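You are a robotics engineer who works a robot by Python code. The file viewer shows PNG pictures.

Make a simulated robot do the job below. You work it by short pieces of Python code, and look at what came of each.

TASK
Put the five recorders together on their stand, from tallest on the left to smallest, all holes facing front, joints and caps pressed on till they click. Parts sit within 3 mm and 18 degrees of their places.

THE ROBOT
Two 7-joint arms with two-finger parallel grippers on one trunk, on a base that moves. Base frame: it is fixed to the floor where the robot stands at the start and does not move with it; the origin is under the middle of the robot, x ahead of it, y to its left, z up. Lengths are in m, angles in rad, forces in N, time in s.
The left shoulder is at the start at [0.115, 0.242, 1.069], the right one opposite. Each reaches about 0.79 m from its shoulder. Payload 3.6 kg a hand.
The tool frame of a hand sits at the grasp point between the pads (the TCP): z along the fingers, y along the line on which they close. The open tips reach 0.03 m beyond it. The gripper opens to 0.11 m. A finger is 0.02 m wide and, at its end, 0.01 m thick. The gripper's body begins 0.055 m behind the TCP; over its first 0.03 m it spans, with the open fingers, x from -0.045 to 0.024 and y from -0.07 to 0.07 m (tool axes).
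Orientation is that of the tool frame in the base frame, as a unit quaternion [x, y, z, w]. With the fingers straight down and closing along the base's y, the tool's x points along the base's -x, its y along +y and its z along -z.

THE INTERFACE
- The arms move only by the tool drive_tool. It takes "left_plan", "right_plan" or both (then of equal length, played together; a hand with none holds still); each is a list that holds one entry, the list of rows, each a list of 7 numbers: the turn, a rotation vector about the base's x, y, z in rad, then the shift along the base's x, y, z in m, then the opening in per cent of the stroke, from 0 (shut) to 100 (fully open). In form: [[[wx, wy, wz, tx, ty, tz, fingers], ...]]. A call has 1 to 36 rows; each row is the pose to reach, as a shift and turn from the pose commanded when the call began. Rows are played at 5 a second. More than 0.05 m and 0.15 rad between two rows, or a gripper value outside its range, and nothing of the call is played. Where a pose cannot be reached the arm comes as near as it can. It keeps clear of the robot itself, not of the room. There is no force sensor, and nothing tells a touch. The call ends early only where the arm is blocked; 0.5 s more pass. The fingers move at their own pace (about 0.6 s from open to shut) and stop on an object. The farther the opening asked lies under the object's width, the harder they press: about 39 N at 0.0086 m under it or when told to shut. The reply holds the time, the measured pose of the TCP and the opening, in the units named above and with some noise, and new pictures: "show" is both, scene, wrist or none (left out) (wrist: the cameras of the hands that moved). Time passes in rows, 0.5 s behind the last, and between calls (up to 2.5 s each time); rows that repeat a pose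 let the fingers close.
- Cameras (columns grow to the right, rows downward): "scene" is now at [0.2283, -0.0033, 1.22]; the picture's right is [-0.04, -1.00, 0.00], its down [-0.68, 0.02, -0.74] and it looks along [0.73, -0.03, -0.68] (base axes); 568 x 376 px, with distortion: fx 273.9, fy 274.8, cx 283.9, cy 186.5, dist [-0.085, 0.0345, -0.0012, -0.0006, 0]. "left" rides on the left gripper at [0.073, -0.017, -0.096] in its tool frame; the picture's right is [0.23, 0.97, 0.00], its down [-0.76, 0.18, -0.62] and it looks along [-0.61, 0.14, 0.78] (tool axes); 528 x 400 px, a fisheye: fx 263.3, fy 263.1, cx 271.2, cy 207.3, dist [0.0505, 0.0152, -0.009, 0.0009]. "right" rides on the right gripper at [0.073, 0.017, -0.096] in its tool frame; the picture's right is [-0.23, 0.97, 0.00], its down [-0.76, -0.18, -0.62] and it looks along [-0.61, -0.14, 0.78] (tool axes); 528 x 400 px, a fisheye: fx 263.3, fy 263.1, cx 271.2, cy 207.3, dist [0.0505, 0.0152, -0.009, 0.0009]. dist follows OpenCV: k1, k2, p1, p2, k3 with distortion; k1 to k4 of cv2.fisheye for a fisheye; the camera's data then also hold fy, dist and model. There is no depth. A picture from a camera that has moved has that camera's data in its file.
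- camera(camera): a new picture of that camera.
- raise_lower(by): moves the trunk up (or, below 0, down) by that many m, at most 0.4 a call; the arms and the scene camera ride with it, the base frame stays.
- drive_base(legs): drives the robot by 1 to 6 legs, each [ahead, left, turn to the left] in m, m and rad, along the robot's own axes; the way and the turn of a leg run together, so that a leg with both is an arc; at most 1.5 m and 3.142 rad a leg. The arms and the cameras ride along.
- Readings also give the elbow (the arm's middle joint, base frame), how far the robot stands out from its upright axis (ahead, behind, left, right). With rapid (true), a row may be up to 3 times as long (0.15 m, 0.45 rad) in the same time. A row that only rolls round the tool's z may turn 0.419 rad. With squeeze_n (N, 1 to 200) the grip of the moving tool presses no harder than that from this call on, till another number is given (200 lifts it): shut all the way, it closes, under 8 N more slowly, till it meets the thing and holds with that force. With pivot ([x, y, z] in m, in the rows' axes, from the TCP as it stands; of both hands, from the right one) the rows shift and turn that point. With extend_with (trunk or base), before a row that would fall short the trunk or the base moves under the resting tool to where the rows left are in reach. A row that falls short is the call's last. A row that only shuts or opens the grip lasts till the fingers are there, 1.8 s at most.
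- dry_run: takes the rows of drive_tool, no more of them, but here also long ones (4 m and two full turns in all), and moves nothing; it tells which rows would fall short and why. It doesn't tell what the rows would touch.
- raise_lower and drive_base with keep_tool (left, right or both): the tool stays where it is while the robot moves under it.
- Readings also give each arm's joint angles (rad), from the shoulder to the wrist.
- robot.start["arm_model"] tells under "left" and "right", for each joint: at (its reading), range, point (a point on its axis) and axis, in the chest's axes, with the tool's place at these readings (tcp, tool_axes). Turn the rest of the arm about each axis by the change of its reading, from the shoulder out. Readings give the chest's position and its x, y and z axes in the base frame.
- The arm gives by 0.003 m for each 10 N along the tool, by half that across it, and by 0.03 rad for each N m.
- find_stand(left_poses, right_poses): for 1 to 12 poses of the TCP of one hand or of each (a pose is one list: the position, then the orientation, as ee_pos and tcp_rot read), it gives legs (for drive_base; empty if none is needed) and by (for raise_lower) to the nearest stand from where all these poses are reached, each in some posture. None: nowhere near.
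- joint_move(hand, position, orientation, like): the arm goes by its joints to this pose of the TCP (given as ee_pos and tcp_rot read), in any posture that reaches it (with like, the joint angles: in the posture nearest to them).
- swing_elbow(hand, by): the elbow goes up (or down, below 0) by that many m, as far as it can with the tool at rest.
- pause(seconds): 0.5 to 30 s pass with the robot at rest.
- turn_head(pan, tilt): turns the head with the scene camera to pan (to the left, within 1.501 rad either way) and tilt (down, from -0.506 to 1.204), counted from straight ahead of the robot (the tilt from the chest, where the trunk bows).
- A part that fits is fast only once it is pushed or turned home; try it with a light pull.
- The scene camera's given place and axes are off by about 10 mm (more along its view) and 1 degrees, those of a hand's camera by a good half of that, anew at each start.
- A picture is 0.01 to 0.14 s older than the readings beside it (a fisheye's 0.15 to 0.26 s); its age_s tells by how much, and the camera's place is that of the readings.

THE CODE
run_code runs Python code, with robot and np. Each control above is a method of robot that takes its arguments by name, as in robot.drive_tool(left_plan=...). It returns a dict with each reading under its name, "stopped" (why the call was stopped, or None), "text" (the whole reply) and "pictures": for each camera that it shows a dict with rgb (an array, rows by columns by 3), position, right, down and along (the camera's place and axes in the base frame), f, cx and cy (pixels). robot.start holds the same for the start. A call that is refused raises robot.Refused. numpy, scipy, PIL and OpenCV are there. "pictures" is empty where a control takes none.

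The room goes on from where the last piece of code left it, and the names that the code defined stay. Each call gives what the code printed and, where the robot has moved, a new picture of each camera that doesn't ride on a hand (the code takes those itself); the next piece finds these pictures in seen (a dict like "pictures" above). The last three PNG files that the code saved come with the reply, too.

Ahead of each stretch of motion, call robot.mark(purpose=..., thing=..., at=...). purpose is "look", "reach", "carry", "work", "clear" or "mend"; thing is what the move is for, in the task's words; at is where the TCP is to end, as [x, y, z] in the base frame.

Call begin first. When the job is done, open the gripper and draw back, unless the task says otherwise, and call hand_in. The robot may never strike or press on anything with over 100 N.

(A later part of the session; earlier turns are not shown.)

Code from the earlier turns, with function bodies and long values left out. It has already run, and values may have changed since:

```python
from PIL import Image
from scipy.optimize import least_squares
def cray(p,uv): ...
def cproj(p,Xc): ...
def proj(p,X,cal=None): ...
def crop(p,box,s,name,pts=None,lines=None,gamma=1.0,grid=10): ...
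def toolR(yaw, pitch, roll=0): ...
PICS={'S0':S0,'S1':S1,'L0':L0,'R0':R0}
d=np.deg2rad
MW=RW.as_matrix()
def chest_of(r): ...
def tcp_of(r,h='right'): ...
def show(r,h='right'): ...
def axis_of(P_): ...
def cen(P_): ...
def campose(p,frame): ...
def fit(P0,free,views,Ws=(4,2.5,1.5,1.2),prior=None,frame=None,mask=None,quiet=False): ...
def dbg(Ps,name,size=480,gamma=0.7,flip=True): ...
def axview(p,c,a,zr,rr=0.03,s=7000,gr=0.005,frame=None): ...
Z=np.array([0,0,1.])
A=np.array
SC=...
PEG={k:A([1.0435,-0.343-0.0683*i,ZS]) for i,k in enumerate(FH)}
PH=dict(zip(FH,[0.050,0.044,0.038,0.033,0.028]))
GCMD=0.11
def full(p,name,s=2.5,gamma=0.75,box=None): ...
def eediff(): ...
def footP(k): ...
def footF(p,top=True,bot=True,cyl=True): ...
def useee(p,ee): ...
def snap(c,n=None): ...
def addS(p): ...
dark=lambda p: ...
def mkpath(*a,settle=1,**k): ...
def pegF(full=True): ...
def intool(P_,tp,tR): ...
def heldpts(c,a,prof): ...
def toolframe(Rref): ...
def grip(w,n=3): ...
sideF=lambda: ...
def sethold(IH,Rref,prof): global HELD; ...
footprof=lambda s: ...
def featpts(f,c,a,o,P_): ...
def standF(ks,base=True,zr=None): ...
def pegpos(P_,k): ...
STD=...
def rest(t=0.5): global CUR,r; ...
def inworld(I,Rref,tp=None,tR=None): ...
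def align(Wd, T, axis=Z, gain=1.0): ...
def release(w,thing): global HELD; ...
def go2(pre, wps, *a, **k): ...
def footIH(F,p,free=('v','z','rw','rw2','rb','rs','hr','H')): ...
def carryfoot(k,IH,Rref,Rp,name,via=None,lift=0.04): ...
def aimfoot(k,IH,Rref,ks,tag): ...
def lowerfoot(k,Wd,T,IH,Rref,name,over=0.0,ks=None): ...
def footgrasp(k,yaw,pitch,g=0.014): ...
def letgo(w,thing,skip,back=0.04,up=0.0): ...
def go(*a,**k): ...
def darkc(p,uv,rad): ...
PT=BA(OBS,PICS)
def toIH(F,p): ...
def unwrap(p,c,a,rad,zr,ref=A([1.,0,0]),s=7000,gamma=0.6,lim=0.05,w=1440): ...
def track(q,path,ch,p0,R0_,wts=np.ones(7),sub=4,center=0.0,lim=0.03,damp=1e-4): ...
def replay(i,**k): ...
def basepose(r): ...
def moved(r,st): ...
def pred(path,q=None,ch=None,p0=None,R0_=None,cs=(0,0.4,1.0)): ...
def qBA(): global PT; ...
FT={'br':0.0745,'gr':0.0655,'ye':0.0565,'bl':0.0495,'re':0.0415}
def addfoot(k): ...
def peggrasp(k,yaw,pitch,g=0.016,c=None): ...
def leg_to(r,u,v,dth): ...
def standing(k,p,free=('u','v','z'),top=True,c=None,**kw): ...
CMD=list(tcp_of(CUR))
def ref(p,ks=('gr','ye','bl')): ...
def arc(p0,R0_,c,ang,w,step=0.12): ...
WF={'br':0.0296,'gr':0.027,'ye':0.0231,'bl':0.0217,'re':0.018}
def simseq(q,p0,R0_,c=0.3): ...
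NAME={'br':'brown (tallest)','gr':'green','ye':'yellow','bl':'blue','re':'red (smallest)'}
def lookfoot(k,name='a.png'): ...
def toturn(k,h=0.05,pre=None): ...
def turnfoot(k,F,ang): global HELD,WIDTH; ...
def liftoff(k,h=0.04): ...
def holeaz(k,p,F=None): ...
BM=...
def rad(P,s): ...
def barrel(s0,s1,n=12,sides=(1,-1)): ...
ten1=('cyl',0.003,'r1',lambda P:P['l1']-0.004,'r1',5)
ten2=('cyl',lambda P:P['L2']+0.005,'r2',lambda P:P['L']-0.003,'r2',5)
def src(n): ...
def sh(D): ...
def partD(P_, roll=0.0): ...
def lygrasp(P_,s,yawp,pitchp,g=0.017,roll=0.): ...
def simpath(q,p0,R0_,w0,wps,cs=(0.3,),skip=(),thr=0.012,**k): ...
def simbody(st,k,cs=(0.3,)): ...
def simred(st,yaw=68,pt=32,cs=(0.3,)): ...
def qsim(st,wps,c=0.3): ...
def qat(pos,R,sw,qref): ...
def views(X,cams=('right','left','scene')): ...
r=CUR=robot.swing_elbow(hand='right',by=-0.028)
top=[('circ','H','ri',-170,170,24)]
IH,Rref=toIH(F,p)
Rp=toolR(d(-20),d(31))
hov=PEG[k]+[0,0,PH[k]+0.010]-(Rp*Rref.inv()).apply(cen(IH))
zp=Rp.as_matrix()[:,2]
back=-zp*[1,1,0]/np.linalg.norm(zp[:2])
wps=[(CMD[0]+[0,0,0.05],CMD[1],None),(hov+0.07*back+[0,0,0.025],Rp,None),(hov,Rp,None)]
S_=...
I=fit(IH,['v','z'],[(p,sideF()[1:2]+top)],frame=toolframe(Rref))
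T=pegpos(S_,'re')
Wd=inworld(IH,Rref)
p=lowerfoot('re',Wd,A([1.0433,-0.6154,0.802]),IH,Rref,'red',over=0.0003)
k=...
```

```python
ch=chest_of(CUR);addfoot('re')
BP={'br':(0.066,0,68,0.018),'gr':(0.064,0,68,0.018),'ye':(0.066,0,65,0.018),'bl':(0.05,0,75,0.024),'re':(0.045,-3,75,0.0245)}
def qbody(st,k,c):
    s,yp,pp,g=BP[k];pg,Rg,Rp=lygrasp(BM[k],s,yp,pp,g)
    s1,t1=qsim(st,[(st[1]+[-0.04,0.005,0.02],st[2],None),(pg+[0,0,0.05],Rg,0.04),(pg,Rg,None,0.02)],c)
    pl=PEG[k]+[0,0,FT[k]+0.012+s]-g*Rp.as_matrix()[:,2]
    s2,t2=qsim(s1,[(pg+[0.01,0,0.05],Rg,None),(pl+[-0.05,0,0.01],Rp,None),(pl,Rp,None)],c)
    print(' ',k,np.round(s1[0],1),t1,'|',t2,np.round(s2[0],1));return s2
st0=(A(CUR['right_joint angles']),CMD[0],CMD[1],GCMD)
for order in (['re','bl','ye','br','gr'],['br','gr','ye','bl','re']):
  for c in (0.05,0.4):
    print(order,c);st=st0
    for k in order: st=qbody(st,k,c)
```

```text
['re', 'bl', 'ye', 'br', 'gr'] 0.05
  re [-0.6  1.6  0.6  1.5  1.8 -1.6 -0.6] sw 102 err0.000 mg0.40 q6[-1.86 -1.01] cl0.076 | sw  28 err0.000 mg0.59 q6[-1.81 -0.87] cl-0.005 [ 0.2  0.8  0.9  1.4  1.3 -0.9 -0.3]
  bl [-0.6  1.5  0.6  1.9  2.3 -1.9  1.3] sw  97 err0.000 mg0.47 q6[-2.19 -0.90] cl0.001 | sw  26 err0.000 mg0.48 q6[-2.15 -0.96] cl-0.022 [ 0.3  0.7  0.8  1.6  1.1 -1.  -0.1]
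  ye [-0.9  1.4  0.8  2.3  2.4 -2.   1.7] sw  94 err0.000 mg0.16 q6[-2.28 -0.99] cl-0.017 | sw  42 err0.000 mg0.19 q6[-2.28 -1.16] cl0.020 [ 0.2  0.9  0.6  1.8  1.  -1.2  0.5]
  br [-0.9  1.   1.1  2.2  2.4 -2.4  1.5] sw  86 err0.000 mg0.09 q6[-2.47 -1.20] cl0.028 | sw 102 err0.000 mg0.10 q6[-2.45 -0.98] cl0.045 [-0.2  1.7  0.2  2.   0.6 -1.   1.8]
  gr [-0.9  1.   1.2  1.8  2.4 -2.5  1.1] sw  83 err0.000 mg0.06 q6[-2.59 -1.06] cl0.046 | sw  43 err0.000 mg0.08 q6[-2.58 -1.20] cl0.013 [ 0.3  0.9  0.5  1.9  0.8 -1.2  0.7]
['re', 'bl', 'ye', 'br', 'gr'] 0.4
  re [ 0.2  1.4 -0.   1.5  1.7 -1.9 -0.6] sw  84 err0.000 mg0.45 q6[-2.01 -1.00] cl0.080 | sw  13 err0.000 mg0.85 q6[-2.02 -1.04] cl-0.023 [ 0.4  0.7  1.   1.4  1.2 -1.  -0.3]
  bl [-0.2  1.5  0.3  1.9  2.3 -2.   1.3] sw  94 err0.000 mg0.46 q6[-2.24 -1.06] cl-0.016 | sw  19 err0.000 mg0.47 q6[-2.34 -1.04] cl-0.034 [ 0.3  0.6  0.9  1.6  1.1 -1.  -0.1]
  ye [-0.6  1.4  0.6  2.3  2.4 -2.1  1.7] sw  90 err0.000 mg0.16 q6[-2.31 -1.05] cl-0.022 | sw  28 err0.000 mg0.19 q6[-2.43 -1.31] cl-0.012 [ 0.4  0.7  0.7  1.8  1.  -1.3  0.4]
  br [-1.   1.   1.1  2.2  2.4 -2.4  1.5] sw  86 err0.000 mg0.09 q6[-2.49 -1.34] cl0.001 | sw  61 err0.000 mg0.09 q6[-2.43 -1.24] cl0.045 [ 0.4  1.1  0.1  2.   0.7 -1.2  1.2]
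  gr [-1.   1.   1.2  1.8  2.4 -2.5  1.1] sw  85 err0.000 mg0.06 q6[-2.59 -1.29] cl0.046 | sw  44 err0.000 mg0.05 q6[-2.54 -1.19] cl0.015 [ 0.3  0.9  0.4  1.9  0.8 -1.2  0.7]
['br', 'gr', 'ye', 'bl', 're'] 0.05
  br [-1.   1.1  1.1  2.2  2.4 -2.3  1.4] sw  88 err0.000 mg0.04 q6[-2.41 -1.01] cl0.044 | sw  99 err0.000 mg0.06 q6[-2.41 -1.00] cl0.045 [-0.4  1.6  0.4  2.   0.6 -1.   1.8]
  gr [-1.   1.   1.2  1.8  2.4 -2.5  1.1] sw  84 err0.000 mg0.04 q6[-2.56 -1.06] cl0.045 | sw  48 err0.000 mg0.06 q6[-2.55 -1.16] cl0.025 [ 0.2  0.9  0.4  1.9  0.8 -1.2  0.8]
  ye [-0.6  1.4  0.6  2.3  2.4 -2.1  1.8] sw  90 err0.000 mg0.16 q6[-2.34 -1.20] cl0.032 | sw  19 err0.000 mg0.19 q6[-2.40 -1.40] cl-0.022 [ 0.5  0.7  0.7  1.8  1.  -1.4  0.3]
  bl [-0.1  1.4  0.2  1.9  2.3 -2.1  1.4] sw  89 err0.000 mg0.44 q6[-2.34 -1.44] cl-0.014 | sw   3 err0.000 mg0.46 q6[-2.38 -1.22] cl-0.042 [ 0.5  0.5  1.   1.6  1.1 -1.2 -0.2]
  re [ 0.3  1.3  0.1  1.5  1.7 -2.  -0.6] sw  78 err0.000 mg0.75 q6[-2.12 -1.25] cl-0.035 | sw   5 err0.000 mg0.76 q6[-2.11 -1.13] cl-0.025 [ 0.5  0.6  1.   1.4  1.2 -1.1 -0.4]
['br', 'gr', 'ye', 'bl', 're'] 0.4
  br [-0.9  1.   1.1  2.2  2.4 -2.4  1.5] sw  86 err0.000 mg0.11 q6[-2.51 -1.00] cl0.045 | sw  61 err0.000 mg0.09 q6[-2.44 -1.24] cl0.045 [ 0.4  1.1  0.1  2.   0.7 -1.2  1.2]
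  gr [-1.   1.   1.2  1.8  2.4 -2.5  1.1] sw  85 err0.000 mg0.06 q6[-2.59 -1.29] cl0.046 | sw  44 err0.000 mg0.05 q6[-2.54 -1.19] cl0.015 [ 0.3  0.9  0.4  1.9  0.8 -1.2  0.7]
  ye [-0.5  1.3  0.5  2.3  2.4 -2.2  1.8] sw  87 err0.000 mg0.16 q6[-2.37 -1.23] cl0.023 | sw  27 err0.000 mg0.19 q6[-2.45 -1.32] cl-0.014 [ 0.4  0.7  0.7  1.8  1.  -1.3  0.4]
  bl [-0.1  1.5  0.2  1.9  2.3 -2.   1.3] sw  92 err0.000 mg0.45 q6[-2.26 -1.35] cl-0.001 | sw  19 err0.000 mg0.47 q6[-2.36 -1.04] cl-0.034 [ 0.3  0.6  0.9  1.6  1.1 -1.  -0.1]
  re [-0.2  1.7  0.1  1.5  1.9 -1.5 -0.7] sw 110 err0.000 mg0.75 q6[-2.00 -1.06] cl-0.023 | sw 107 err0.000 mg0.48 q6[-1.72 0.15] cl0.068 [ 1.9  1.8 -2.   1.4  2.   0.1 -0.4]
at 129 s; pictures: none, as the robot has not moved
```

```python
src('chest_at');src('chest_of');print(CUR['chest axes'],CUR['chest position'])
ch0=chest_of(CUR)
for dz in (0.10,0.15):
  ch=(ch0[0]+[0,0,dz],ch0[1])
  for order in (['re','bl','ye','br','gr'],):
   for c in (0.0,0.4):
    print(dz,order,c);st=(st0[0],st0[1]+[0,0,dz],st0[2],0.034)
    for k in order: st=qbody(st,k,c)
ch=ch0
```

```text
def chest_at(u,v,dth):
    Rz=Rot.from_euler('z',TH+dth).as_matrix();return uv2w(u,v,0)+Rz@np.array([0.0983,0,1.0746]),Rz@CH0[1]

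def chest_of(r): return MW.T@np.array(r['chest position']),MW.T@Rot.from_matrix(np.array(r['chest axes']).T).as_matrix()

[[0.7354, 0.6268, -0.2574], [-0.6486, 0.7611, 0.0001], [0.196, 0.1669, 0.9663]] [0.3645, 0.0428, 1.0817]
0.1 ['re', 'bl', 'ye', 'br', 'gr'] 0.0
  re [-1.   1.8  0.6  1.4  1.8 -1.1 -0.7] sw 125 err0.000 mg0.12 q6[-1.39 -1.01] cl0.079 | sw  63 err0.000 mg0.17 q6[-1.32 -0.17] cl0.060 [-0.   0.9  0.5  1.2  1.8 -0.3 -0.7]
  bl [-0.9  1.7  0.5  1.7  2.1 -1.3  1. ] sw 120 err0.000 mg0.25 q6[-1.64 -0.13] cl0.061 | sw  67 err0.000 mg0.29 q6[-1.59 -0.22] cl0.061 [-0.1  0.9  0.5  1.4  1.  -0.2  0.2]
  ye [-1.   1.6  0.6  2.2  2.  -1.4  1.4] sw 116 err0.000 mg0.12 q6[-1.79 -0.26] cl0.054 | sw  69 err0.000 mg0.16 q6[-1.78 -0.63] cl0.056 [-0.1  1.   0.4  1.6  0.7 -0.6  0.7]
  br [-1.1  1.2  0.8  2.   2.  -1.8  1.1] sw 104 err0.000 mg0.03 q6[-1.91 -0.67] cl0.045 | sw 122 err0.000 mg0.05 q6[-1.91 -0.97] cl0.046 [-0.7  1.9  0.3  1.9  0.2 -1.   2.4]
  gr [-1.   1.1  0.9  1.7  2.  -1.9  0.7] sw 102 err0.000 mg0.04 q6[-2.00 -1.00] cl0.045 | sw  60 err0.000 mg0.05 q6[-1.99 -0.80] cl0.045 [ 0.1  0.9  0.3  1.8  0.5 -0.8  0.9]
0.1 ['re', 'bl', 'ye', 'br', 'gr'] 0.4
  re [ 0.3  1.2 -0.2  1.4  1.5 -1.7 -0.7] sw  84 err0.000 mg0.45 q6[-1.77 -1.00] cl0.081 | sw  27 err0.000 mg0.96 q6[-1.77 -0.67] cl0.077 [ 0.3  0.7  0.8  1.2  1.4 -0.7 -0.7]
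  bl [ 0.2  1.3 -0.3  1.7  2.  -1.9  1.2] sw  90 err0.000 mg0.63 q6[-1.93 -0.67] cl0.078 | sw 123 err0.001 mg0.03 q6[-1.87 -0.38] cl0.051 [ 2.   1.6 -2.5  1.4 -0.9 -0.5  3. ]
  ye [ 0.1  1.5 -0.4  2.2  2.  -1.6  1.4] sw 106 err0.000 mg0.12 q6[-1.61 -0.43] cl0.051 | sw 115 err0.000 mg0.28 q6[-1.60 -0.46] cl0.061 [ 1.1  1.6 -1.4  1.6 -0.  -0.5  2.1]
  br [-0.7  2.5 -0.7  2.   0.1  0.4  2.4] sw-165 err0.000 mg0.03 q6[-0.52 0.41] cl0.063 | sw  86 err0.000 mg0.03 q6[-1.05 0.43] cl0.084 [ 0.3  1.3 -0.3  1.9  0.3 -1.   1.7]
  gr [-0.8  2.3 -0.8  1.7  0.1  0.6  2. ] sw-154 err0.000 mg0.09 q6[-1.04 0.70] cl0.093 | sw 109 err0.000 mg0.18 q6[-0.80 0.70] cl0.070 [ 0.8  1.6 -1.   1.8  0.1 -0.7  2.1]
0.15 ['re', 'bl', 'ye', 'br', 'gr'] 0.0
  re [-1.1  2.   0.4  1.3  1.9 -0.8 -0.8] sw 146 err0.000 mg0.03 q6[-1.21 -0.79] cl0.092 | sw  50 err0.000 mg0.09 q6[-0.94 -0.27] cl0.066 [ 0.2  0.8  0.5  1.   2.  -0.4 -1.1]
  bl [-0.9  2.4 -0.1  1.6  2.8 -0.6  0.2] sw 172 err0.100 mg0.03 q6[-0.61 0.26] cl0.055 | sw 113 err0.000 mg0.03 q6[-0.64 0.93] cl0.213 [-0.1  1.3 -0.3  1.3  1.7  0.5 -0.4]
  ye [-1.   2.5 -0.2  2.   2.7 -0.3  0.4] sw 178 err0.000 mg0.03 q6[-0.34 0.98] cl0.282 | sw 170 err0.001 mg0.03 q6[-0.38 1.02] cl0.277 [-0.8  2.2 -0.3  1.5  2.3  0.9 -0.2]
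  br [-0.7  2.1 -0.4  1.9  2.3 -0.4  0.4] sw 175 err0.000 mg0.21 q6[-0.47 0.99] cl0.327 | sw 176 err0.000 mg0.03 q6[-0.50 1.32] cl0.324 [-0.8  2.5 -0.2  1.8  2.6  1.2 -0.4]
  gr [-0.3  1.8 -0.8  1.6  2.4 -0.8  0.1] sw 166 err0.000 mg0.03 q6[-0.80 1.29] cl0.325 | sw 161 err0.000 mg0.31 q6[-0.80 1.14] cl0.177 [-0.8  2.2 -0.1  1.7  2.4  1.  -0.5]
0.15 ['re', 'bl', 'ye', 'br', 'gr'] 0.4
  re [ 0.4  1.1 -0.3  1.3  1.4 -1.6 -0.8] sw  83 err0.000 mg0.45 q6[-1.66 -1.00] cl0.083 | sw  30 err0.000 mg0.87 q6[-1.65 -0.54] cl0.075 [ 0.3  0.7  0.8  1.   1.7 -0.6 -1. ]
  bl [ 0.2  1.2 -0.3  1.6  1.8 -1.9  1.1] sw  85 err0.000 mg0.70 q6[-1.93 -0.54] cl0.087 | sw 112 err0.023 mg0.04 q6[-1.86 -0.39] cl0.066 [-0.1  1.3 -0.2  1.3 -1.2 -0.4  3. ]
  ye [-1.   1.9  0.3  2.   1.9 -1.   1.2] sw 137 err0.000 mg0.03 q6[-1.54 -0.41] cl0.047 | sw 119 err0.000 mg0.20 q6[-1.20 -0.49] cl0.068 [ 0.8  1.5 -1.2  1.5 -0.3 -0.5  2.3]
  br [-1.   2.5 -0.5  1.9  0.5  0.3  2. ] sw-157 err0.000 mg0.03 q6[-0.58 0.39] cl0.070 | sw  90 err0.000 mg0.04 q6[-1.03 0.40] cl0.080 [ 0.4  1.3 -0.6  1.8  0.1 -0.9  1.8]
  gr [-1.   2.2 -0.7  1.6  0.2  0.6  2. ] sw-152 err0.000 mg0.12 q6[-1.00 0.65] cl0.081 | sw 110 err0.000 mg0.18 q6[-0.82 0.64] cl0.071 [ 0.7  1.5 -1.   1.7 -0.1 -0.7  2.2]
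at 129 s; pictures: none, as the robot has not moved
```

```python
for dz in (0.065,):
  ch=(ch0[0]+[0,0,dz],ch0[1])
  for order in (['re','bl','ye','br','gr'],['re','bl','gr','ye','br']):
   for c in (0.0,0.15,0.5):
    print(dz,order,c);st=(st0[0],st0[1]+[0,0,dz],st0[2],0.034)
    for k in order: st=qbody(st,k,c)
ch=ch0
```

```text
0.065 ['re', 'bl', 'ye', 'br', 'gr'] 0.0
  re [-0.9  1.7  0.7  1.5  1.8 -1.3 -0.7] sw 116 err0.000 mg0.23 q6[-1.56 -1.01] cl0.077 | sw  60 err0.000 mg0.27 q6[-1.50 -0.34] cl0.060 [-0.1  0.9  0.6  1.3  1.5 -0.3 -0.4]
  bl [-0.9  1.6  0.7  1.8  2.1 -1.6  1.1] sw 110 err0.000 mg0.27 q6[-1.82 -0.36] cl0.059 | sw  62 err0.000 mg0.30 q6[-1.79 -0.37] cl0.059 [-0.1  0.9  0.6  1.5  1.  -0.4  0.2]
  ye [-1.1  1.5  0.8  2.2  2.1 -1.6  1.5] sw 107 err0.000 mg0.06 q6[-1.92 -0.41] cl0.051 | sw  74 err0.000 mg0.08 q6[-1.91 -0.67] cl0.053 [-0.2  1.1  0.5  1.7  0.8 -0.7  0.8]
  br [-1.   1.1  0.9  2.1  2.1 -2.   1.2] sw  98 err0.000 mg0.03 q6[-2.08 -0.71] cl0.045 | sw 112 err0.000 mg0.05 q6[-2.08 -0.95] cl0.045 [-0.6  1.7  0.4  1.9  0.3 -1.   2.1]
  gr [-1.   1.   1.   1.8  2.1 -2.1  0.8] sw  96 err0.000 mg0.03 q6[-2.18 -0.99] cl0.045 | sw  60 err0.000 mg0.05 q6[-2.17 -0.89] cl0.045 [ 0.1  1.   0.3  1.8  0.6 -0.9  0.9]
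0.065 ['re', 'bl', 'ye', 'br', 'gr'] 0.15
  re [-0.7  1.8  0.3  1.5  1.8 -1.2 -0.7] sw 125 err0.000 mg0.41 q6[-1.52 -1.01] cl0.077 | sw  23 err0.000 mg0.55 q6[-1.58 -0.78] cl0.038 [ 0.3  0.7  0.9  1.3  1.3 -0.8 -0.5]
  bl [-0.5  1.8  0.2  1.8  2.2 -1.4  1. ] sw 119 err0.000 mg0.60 q6[-2.04 -0.80] cl0.041 | sw 104 err0.000 mg0.03 q6[-1.57 -0.26] cl0.047 [ 2.4  1.8 -2.5  1.5 -0.7 -0.3  2.4]
  ye [-0.4  1.9 -0.2  2.2  2.1 -1.1  1.2] sw 132 err0.000 mg0.16 q6[-1.14 -0.30] cl0.047 | sw 111 err0.000 mg0.24 q6[-1.19 -0.45] cl0.060 [ 1.2  1.7 -1.3  1.7  0.2 -0.4  1.8]
  br [-0.5  2.4 -0.7  2.1 -0.3  0.4  2.7] sw-172 err0.001 mg0.03 q6[-0.51 0.50] cl0.060 | sw 125 err0.010 mg0.03 q6[-1.03 0.52] cl0.117 [-0.4  1.9  0.1  1.9  0.2 -0.9  2.4]
  gr [-0.7  2.3 -0.9  1.8  0.   0.7  2. ] sw-156 err0.000 mg0.03 q6[-1.02 0.74] cl0.103 | sw 108 err0.000 mg0.09 q6[-0.78 0.75] cl0.073 [ 0.7  1.6 -0.8  1.8  0.2 -0.7  2. ]
0.065 ['re', 'bl', 'ye', 'br', 'gr'] 0.5
  re [ 0.3  1.3 -0.1  1.5  1.6 -1.8 -0.6] sw  82 err0.000 mg0.46 q6[-1.90 -1.00] cl0.083 | sw  22 err0.000 mg0.99 q6[-1.87 -0.79] cl0.035 [ 0.3  0.7  0.9  1.3  1.3 -0.8 -0.5]
  bl [-0.5  1.8  0.2  1.8  2.2 -1.4  1. ] sw 120 err0.000 mg0.60 q6[-2.03 -0.80] cl0.044 | sw 104 err0.000 mg0.03 q6[-1.53 -0.26] cl0.047 [ 2.4  1.8 -2.5  1.5 -0.7 -0.3  2.4]
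  ye [-0.1  1.7 -0.2  2.2  2.1 -1.5  1.4] sw 115 err0.000 mg0.16 q6[-1.47 -0.30] cl0.047 | sw 111 err0.000 mg0.24 q6[-1.45 -0.45] cl0.059 [ 1.1  1.7 -1.3  1.7  0.2 -0.4  1.8]
  br [-0.5  2.4 -0.7  2.1 -0.3  0.4  2.6] sw-171 err0.001 mg0.03 q6[-0.50 0.50] cl0.061 | sw  84 err0.010 mg0.03 q6[-1.04 0.51] cl0.082 [ 0.3  1.3 -0.2  1.9  0.4 -1.   1.6]
  gr [-0.8  0.9  1.   1.8  2.1 -2.3  0.9] sw  86 err0.000 mg0.20 q6[-2.36 -1.04] cl0.051 | sw  40 err0.000 mg0.21 q6[-2.33 -1.03] cl0.042 [ 0.2  0.7  0.4  1.8  0.7 -1.   0.6]
0.065 ['re', 'bl', 'gr', 'ye', 'br'] 0.0
  re [-0.9  1.7  0.7  1.5  1.8 -1.3 -0.7] sw 116 err0.000 mg0.23 q6[-1.56 -1.01] cl0.077 | sw  60 err0.000 mg0.27 q6[-1.50 -0.34] cl0.060 [-0.1  0.9  0.6  1.3  1.5 -0.3 -0.4]
  bl [-0.9  1.6  0.7  1.8  2.1 -1.6  1.1] sw 110 err0.000 mg0.27 q6[-1.82 -0.36] cl0.059 | sw  62 err0.000 mg0.30 q6[-1.79 -0.37] cl0.059 [-0.1  0.9  0.6  1.5  1.  -0.4  0.2]
  gr [-1.   1.   1.   1.8  2.1 -2.1  0.8] sw  96 err0.000 mg0.04 q6[-2.18 -0.41] cl0.046 | sw  60 err0.000 mg0.05 q6[-2.17 -0.89] cl0.045 [ 0.1  1.   0.3  1.8  0.6 -0.9  0.9]
  ye [-0.7  1.5  0.4  2.2  2.1 -1.7  1.5] sw 106 err0.000 mg0.19 q6[-2.03 -0.93] cl0.061 | sw  43 err0.000 mg0.24 q6[-2.06 -0.97] cl0.061 [ 0.2  0.8  0.6  1.7  0.9 -1.   0.4]
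  br [-0.9  1.   0.8  2.1  2.1 -2.1  1.3] sw  90 err0.000 mg0.20 q6[-2.24 -1.01] cl0.049 | sw  66 err0.000 mg0.22 q6[-2.22 -1.07] cl0.049 [ 0.3  1.1  0.   1.9  0.5 -1.1  1.2]
0.065 ['re', 'bl', 'gr', 'ye', 'br'] 0.15
  re [-0.7  1.8  0.3  1.5  1.8 -1.2 -0.7] sw 125 err0.000 mg0.41 q6[-1.52 -1.01] cl0.077 | sw  23 err0.000 mg0.55 q6[-1.58 -0.78] cl0.038 [ 0.3  0.7  0.9  1.3  1.3 -0.8 -0.5]
  bl [-0.5  1.8  0.2  1.8  2.2 -1.4  1. ] sw 119 err0.000 mg0.60 q6[-2.04 -0.80] cl0.041 | sw 104 err0.000 mg0.03 q6[-1.57 -0.26] cl0.047 [ 2.4  1.8 -2.5  1.5 -0.7 -0.3  2.4]
  gr [-0.6  2.3 -0.9  1.8  0.   0.7  2. ] sw-157 err0.000 mg0.13 q6[-0.31 0.74] cl0.046 | sw 109 err0.000 mg0.10 q6[-0.78 0.75] cl0.074 [ 0.7  1.6 -0.8  1.8  0.2 -0.7  2. ]
  ye [-0.4  1.9 -0.2  2.2  2.1 -1.1  1.2] sw 131 err0.000 mg0.19 q6[-1.15 -0.68] cl0.074 | sw 111 err0.000 mg0.24 q6[-1.20 -0.45] cl0.060 [ 1.2  1.7 -1.3  1.7  0.2 -0.4  1.8]
  br [-0.5  2.4 -0.7  2.1 -0.3  0.4  2.7] sw-172 err0.001 mg0.03 q6[-0.51 0.50] cl0.060 | sw 125 err0.010 mg0.03 q6[-1.03 0.52] cl0.117 [-0.4  1.9  0.1  1.9  0.2 -0.9  2.4]
0.065 ['re', 'bl', 'gr', 'ye', 'br'] 0.5
  re [ 0.3  1.3 -0.1  1.5  1.6 -1.8 -0.6] sw  82 err0.000 mg0.46 q6[-1.90 -1.00] cl0.083 | sw  22 err0.000 mg0.99 q6[-1.87 -0.79] cl0.035 [ 0.3  0.7  0.9  1.3  1.3 -0.8 -0.5]
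  bl [-0.5  1.8  0.2  1.8  2.2 -1.4  1. ] sw 120 err0.000 mg0.60 q6[-2.03 -0.80] cl0.044 | sw 104 err0.000 mg0.03 q6[-1.53 -0.26] cl0.047 [ 2.4  1.8 -2.5  1.5 -0.7 -0.3  2.4]
  gr [-0.6  2.3 -0.9  1.8 -0.   0.7  2.1] sw-159 err0.000 mg0.13 q6[-0.32 0.74] cl0.046 | sw 108 err0.000 mg0.12 q6[-0.78 0.74] cl0.072 [ 0.7  1.6 -0.9  1.8  0.2 -0.7  1.9]
  ye [ 0.2  1.6 -0.5  2.2  2.1 -1.6  1.4] sw 111 err0.000 mg0.19 q6[-1.55 -0.74] cl0.071 | sw 111 err0.000 mg0.24 q6[-1.56 -0.45] cl0.058 [ 1.2  1.7 -1.4  1.7  0.2 -0.4  1.8]
  br [-0.5  2.4 -0.7  2.1 -0.3  0.4  2.6] sw-171 err0.002 mg0.03 q6[-0.50 0.50] cl0.061 | sw  84 err0.010 mg0.03 q6[-1.04 0.51] cl0.082 [ 0.3  1.3 -0.2  1.9  0.4 -1.   1.6]
at 129 s; pictures: none, as the robot has not moved
```

```python
go([],'clear','foot of the red recorder',extra=release(0.032,''),skip=('reF','stand'),minclr=0)
def trunk(by):
    global CUR,r,CMD,ch
    p0,R0_=tcp_of(CUR);r=CUR=robot.raise_lower(by=by);p,R=tcp_of(r);print('tcp moved',p-p0,(R*R0_.inv()).as_rotvec());CMD=[CMD[0]+p-p0,R*R0_.inv()*CMD[1]];ch=chest_of(CUR);show(r)
robot.mark(purpose='clear',thing='foot of the red recorder',at=[round(float(x),4) for x in MW@(CMD[0]+[0,0,0.06])]);trunk(0.06)
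print(CUR['left_ee_pos'],CUR['left_elbow'],ch[1][:,2],ch0[1][:,2])
k='re';s,yp,pp,g=BP[k];pg,Rg,Rp=lygrasp(BM[k],s,yp,pp,g)
wps=[(pg+[0,0,0.03],Rg,0.034)]
pred(mkpath(CMD[0],CMD[1],GCMD,wps,settle=0));go(wps,dry=True,settle=0)
```

```text
1 rows; clear {}
err mm [-0.2 -0.5  1.4] mrad [-1.6  1.   0.2]
t 130.1 stopped None tcp [ 1.0332 -0.6107  0.8572] w 0.0319 q [-0.84  1.72  0.74  0.99  1.88 -0.94  0.62] sw 110 elb [ 0.665 -0.526  1.086] chest [ 0.362 -0.061  1.082] {'table': 0.098, 'back': 0.064, 'right': 0.016}
tcp moved [ 0.0006 -0.0005  0.0577] [ 0.0005 -0.0002 -0.0019]
t 131.4 stopped None tcp [ 1.0338 -0.6112  0.9149] w 0.0319 q [-0.89  1.87  0.48  0.86  2.16 -0.81  0.5 ] sw 126 elb [ 0.674 -0.507  1.167] chest [ 0.341 -0.07   1.144] {'back': 0.063, 'right': 0.017}
[0.6192, 0.5294, 1.1584] [0.3448, 0.4698, 1.2766] [0.1753 0.0782 0.9814] [0.235  0.1051 0.9663]
  c 0 [-0.77  1.79  0.46  1.43  1.88 -1.35 -0.71] sw 118 maxerr 0.0000 minmarg 0.27 q6 [-1.35 -0.82] {}
  c 0.4 [-0.66  1.87  0.25  1.43  1.94 -1.24 -0.74] sw 126 maxerr 0.0000 minmarg 0.28 q6 [-1.24 -0.82] {}
  c 1.0 [-0.65  1.88  0.24  1.43  1.94 -1.24 -0.75] sw 126 maxerr 0.0000 minmarg 0.28 q6 [-1.24 -0.82] {}
18 rows; clear {'reB': (0.0168, 'fing', 15)}
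every row is in reach
at 131 s; pictures: scene
```

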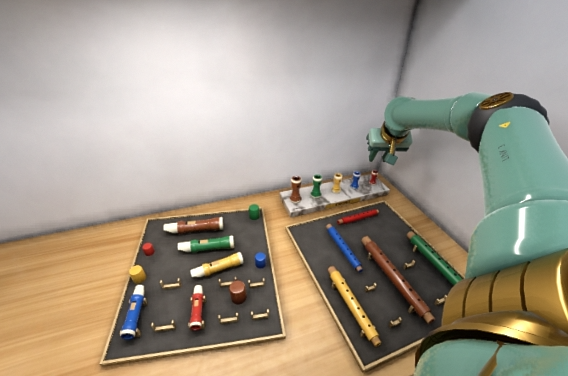

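```python
go(wps,'reach','body of the red recorder',settle=0);rest();p=snap('right');full(p,'b.png',2.2)
print(ten1,ten2)
B=fit(BM['re'],['u','v','z','az'],[(p,[barrel(0.012,0.11,16),ten1,('circ','l1','ra',-80,80,12)])],Ws=(6,3,1.5,1.2));dbg([B],'a.png',1000)
```

```text
18 rows; clear {'reB': (0.0168, 'fing', 15)}
err mm [-2.7  0.1  1.4] mrad [ 0.5 -2.8  0.8]
t 135.4 stopped None tcp [ 0.9153 -0.5046  0.8507] w 0.0334 q [-0.73  1.8   0.41  1.44  1.88 -1.34 -0.71] sw 119 elb [ 0.657 -0.523  1.166] chest [ 0.341 -0.071  1.144] {'table': 0.099}
t 135.9 moved [ 0.1 -0.1  0. ] [ 1.4  1.  -1.3]
('cyl', 0.003, 'r1', <function <lambda> at 0x7f2d49c7b600>, 'r1', 5) ('cyl', <function <lambda> at 0x7f2d49c7ab60>, 'r2', <function <lambda> at 0x7f2d49c7b2e0>, 'r2', 5)
u=0.9202(0.1) v=-0.5541(0.1) z=0.7927(0.7) az=1.6026(0.9) [('R35', 54, 54, 0.1)]
at 136 s; pictures: scene, b.png, a.png
```

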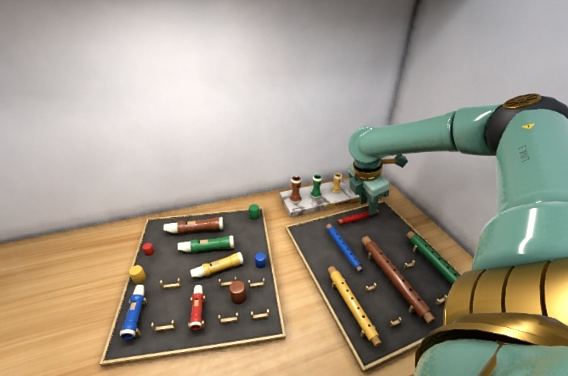

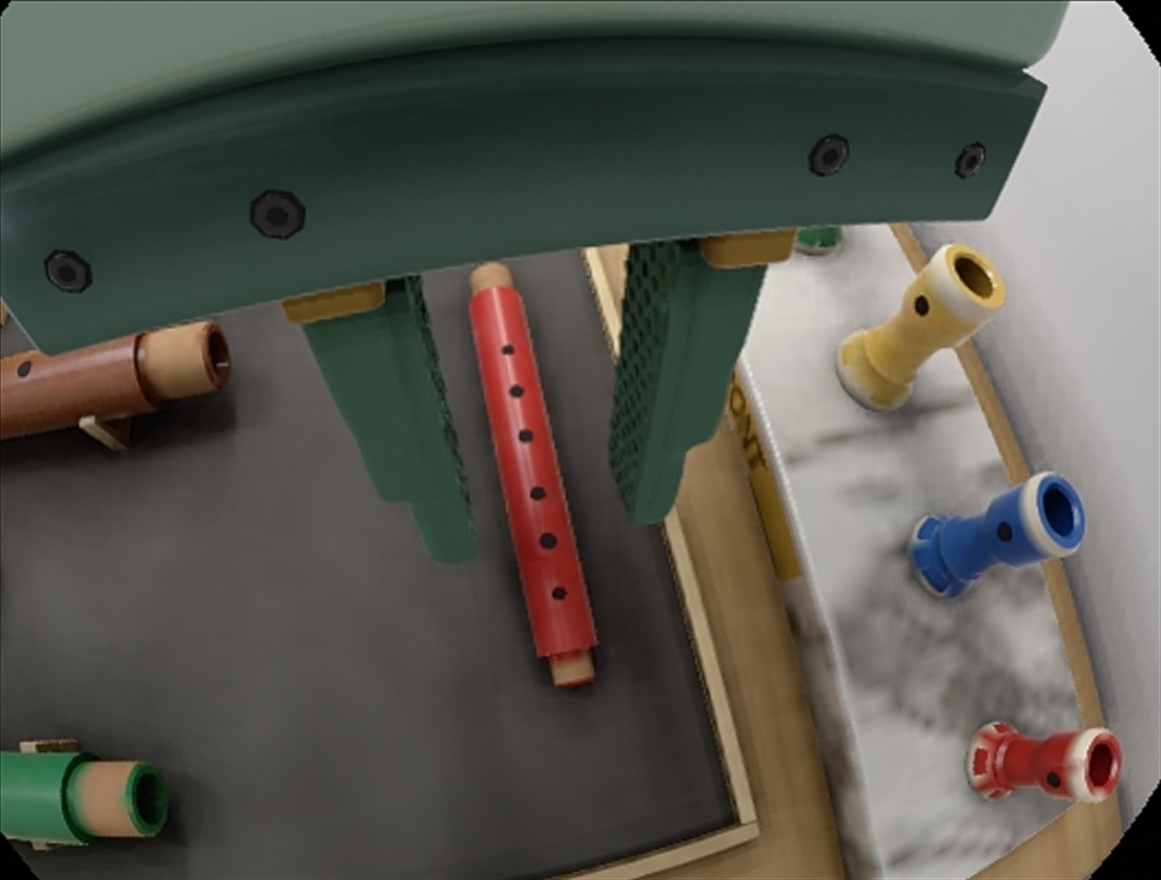

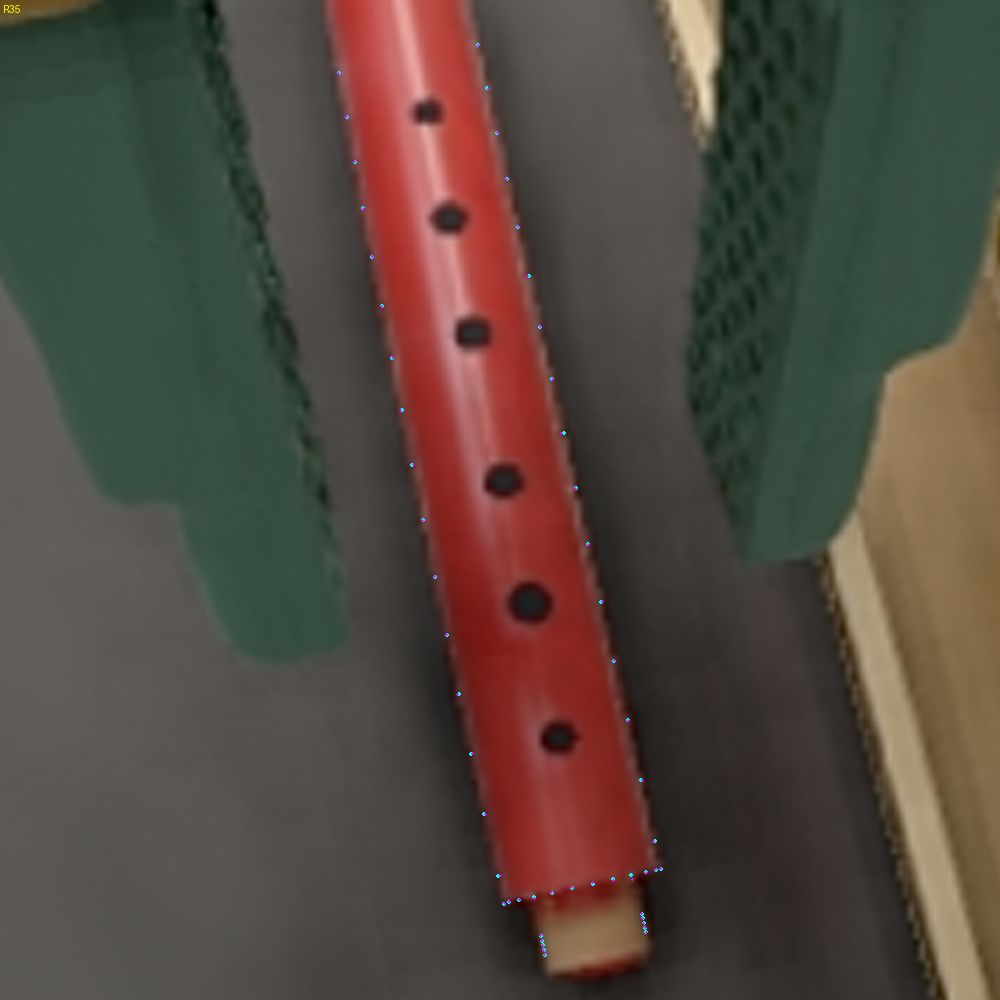

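```python
def holefit(k,p,rad_=5):
    X=A([PT['h%s%d'%(k,i)] for i in range(6)]);uv=proj(p,X);c=A([darkc(p,u,rad_) for u in uv])
    s=least_squares(lambda x:(proj(p,X+x)-c).ravel(),np.zeros(3),x_scale=0.001,loss='soft_l1',f_scale=0.3);print(k,'shift',np.round(s.x*1000,1),'res',np.round(s.fun,1));return s.x,c
print([k for k in PT if k.startswith('h')][::6])
x,c=holefit('re',p)
print(A([PT['hre%d'%i] for i in range(6)]))
for k in ('ye','bl','re'):
    F=standing(k,p,('u','v','z'),prior={'z':(0.8035,0.0007)});print(k,holeaz(k,p,F))
```

```text
['hye0', 'hbr0', 'hgr0', 'hbl3']
Traceback (most recent call last):
  File "code111", line 5, in <module>
    x,c=holefit('re',p)
        ~~~~~~~^^^^^^^^
  File "code111", line 2, in holefit
    X=A([PT['h%s%d'%(k,i)] for i in range(6)]);uv=proj(p,X);c=A([darkc(p,u,rad_) for u in uv])
         ~~^^^^^^^^^^^^^^^
KeyError: 'hre0'
at 136 s; pictures: none, as the robot has not moved
```

```python
print([k for k in PT if k.startswith('h')])
print([(x[0]['name']) for x in BM['re']['_dbg']])
ends=[('circ','l1','ra',-80,80,12),('circ','L2','rb',-80,80,12)]
B=fit(BM['re'],['u','v','z','az','ra','rb'],[(p,[barrel(0.012,0.12,16),ten1]+ends)],Ws=(6,3,1.5,1.2))
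print(views(cen(BM['re'])+0.06*axis_of(BM['re']),('right',))[:14])
for k in ('ye','bl','re'):
    F=standing(k,p,('u','v','z'),prior={'z':(0.8035,0.0007)});print(k,holeaz(k,p,F))
```

```text
['hye0', 'hye1', 'hye2', 'hye3', 'hye4', 'hye5', 'hbr0', 'hbr1', 'hbr2', 'hbr3', 'hbr4', 'hbr5', 'hgr0', 'hgr1', 'hgr2', 'hbl0', 'hbl1', 'hbl2', 'hbl3', 'hbl4', 'hbl5', 'hgr3', 'hgr4', 'hgr5']
['S4', 'R10', 'R2', 'R27', 'R4']
u=0.9208(0.1) v=-0.5540(0.1) z=0.7880(0.3) az=1.6025(1.1) ra=0.0084(0.1) rb=0.0093(0.1) [('R35', 66, 66, 0.15)]
[(0.164, 'R35', [285.0, 183.0], [0.9, -0.55, 0.95]), (0.185, 'R10', [386.0, 113.0], [0.75, -0.54, 0.86]), (0.204, 'R27', [36.0, 128.0], [0.96, -0.32, 0.9]), (0.232, 'R5', [320.0, 143.0], [0.7, -0.5, 0.87]), (0.278, 'R4', [314.0, 121.0], [0.66, -0.5, 0.91]), (0.316, 'R28', [183.0, 199.0], [1.04, -0.23, 0.91]), (0.316, 'R29', [183.0, 199.0], [1.04, -0.23, 0.91]), (0.321, 'R14', [6.0, 209.0], [0.6, -0.48, 0.86]), (0.35, 'R17', [244.0, 200.0], [0.58, -0.53, 0.85]), (0.356, 'R2', [260.0, 124.0], [0.63, -0.45, 1.0]), (0.37, 'R32', [44.0, 240.0], [0.57, -0.6, 0.88]), (0.377, 'R31', [49.0, 219.0], [0.57, -0.6, 0.91]), (0.765, 'R1', [404.0, 186.0], [0.18, -0.5, 1.0]), (0.788, 'R0', [412.0, 318.0], [0.19, -0.53, 1.09])]
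u=1.0366(0.2) v=-0.4808(0.1) z=0.8047(0.2) [('R35', 63, 68, 0.26)]
ye (np.float64(184.125), np.float64(26.75), array([ 1.0366, -0.4808,  0.8047]))
u=1.0452(0.4) v=-0.5455(0.1) z=0.7989(0.4) [('R35', 65, 68, 0.31)]
bl (np.float64(180.375), np.float64(28.75), array([ 1.0452, -0.5455,  0.7989]))
u=1.0455(0.4) v=-0.6160(0.2) z=0.7973(0.4) [('R35', 66, 68, 0.29)]
re (np.float64(183.375), np.float64(28.25), array([ 1.0455, -0.616 ,  0.7973]))
at 136 s; pictures: none, as the robot has not moved
```

```python
B=fit(dict(BM['re'],v=-0.5545,u=0.9203,z=0.795),['u','v','z','az','el','ra','rb'],[(p,[barrel(0.012,0.11,16),ten1,ends[0]])]+[(PICS[n],[barrel(0.015,0.11,12)]) for n in ('R10','R5','R4')],Ws=(4,3,1.5,1.2))
B=fit(dict(B,L2=0.1195,L=0.132),['L2','r1','r2'],[(p,[ten1,ten2,ends[1]])],Ws=(5,3,1.5,1.2))
axview(p,cen(B),axis_of(B),(-0.006,0.14),rr=0.016,s=7000).rotate(90,expand=True).save('a.png')
print(tcp_of(CUR)[0]-CMD[0])
```

```text
u=0.9200(0.1) v=-0.5541(0.1) z=0.7946(0.2) az=1.6041(1.1) el=0.0107(2.4) ra=0.0082(0.1) rb=0.0090(0.1) [('R35', 54, 54, 0.1), ('R10', 20, 24, 0.71), ('R5', 12, 24, 0.3), ('R4', 15, 24, 0.55)]
L2=0.1179(0.2) r1=0.0052(0.1) r2=0.0066(0.1) [('R35', 32, 32, 0.13)]
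[-0.0026 -0.      0.0014]
at 136 s; pictures: a.png
```

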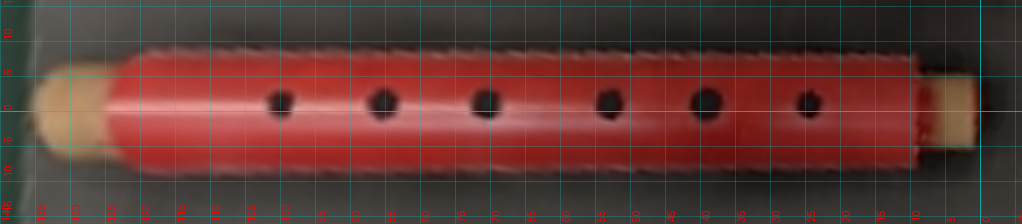

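```python
BM['re']=dict(B,L=0.129);k='re';BP['re']=(0.045,0,75,0.025);s,yp,pp,g=BP[k];pg,Rg,Rp=lygrasp(BM[k],s,yp,pp,g)
def terr(): return tcp_of(CUR)[0]-CMD[0]
def takely(k,part,pg,Rg,w,key):
    e=terr();pc=pg-e;pth=mkpath(CMD[0],CMD[1],GCMD,[(pc+[0,0,0.012],Rg,None,0.02),(pc,Rg,None,0.01)],settle=0,blend=0.005)
    go([],'reach','%s of the %s recorder'%(part,NAME[k]),extra=pth+[pth[-1]]+[(pc,Rg,w)],skip=(key,'tray'),minclr=0.0005);print('at',tcp_of(CUR)[0]-pg)
takely('re','body',pg,Rg,0.007,'reB');rest();p=snap('right');full(p,'b.png',2.2)
```

```text
5 rows; clear {}
err mm [-3.6  0.6  3.6] mrad [-1.3  3.2  1. ]
t 137.5 stopped None tcp [ 0.9174 -0.5022  0.8215] w 0.0154 q [-0.92  1.91  0.44  1.33  2.   -1.22 -0.81] sw 128 elb [ 0.686 -0.5    1.17 ] chest [ 0.341 -0.071  1.144] {'table': 0.073}
at [-0.0009  0.0006  0.0022]
t 138.0 moved [-0.  -0.1  0. ] [0. 0. 0.]
at 138 s; pictures: scene, b.png
```

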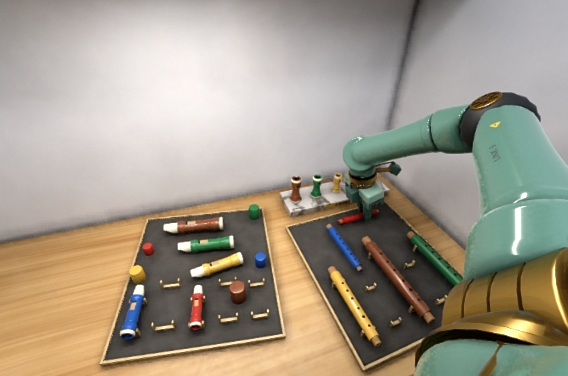

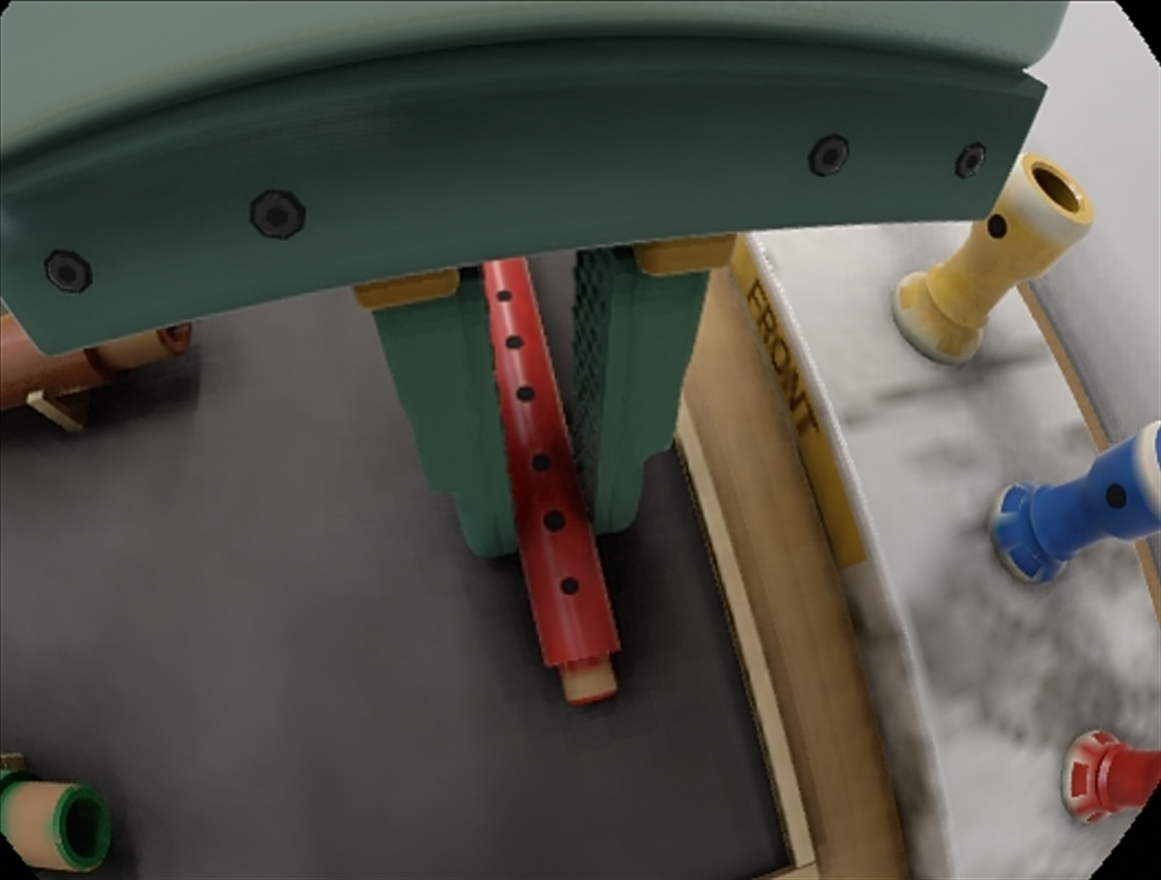

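```python
def hit(p,uv,B,frame=None,rf=None):
    # where the ray of a pixel meets the part's skin: s along the axis, unit normal
    o,R=campose(p,frame);dv=R@cray(p,np.atleast_2d(uv))[0];dv/=np.linalg.norm(dv);c=cen(B);a=axis_of(B);s=0.05
    for _ in range(3):
        rr=rf(s) if rf else rad(B,s);m=o-c;m0=m-a*(a@m);d0=dv-a*(a@dv);qa,qb,qc=d0@d0,m0@d0,m0@m0-rr**2;t=(-qb-np.sqrt(max(qb*qb-qa*qc,0)))/qa;X=m+t*dv;s=X@a
    return s,(X-s*a)/rr
def fproj(p,X,frame=None):
    o,R=campose(p,frame);return cproj(p,(np.atleast_2d(X)-o)@R)
def holes(p,B,ss,n,frame=None,rad_=5):
    out=[]
    for s in ss:
        uv=fproj(p,cen(B)+s*axis_of(B)+rad(B,s)*n,frame)[0]
        if not(8<uv[0]<520 and 8<uv[1]<392): continue
        out.append(hit(p,darkc(p,uv,rad_),B,frame))
    return A([o[0] for o in out]),A([o[1] for o in out])
HS={'re':A([0.0245,0.039,0.0527,0.069,0.0835,0.098])}
ss,nn=holes(PICS['R35'],BM['re'],HS['re'],Z);print(ss,nn.mean(0));HS['re']=ss
p=PICS['R36'];B2=fit(BM['re'],['u','v','z','az','el'],[(p,[barrel(0.011,0.033,10),barrel(0.06,0.1,8,(1,)),barrel(0.06,0.1,8,(-1,)),ten1,ends[0]])],Ws=(5,3,1.5,1.2),prior={'el':(0.0107,0.005)})
ss,nn=holes(p,B2,HS['re'],Z);print(ss,nn.mean(0));dbg([B2],'a.png',800)
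tp,tR=tcp_of(CUR);print('axis in tool',tR.inv().apply(cen(B2)+0.045*axis_of(B2)-tp),tR.inv().apply(axis_of(B2)))
```

```text
[0.0237 0.0375 0.0529 0.0672 0.0833 0.0988] [-0.056  -0.0125  0.997 ]
u=0.9196(0.1) v=-0.5541(0.1) z=0.7948(0.5) az=1.6121(1.4) el=0.0102(4.9) [('R36', 50, 58, 0.1)]
[0.0239 0.0379 0.0534 0.0679 0.0838 0.0989] [ 0.0123 -0.0097  0.9988]
axis in tool [ 0.0001 -0.0002  0.0271] [-0.9657  0.0071 -0.2595]
at 138 s; pictures: a.png
```

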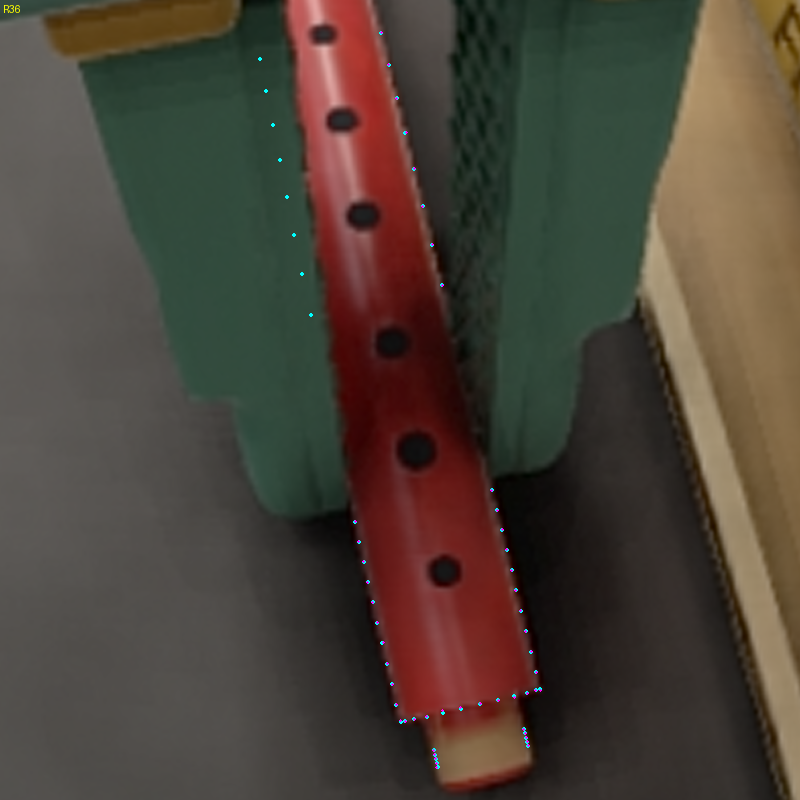

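```python
w=CUR['right_width'];L=[]
for s_ in (1,-1):
    L.append(fproj(p,A([[0.01,s_*w/2,0.0],[0.01,s_*w/2,0.03],[0.01,s_*(w/2+0.01),0.03],[0.01,s_*(w/2+0.01),0.005]]),'tool'))
    L.append(fproj(p,A([[0.01,s_*w/2,0.03],[-0.01,s_*w/2,0.03],[-0.01,s_*w/2,0.0]]),'tool'))
I1=crop(p,(225,120,335,220),7,None,lines=L,gamma=0.6,grid=0).rotate(180)
p5=PICS['R35'];w=p5['w'];L=[]
for s_ in (1,-1):
    L.append(fproj(p5,A([[0.01,s_*w/2,0.0],[0.01,s_*w/2,0.03],[0.01,s_*(w/2+0.01),0.03],[0.01,s_*(w/2+0.01),0.005]]),'tool'))
    L.append(fproj(p5,A([[0.01,s_*w/2,0.03],[-0.01,s_*w/2,0.03],[-0.01,s_*w/2,0.0]]),'tool'))
I2=crop(p5,(210,120,350,220),7,None,lines=L,gamma=0.6,grid=0).rotate(180)
Image.fromarray(np.hstack([np.array(I1),np.array(I2)])).save('a.png')
for n in ('R35','R36'):
    q_=PICS[n]
    for k in ('ye','bl'):
        standing(k,q_,('u','v','z'),top=(n=='R35'))
```

```text
u=1.0366(0.2) v=-0.4808(0.1) z=0.8047(0.2) [('R35', 63, 68, 0.25)]
u=1.0453(0.4) v=-0.5455(0.1) z=0.7989(0.4) [('R35', 65, 68, 0.31)]
u=1.0445(0.6) v=-0.4765(0.3) z=0.8005(0.6) [('R36', 39, 48, 0.16)]
u=1.0446(0.7) v=-0.5457(0.0) z=0.8008(0.7) [('R36', 43, 48, 0.22)]
at 138 s; pictures: a.png
```

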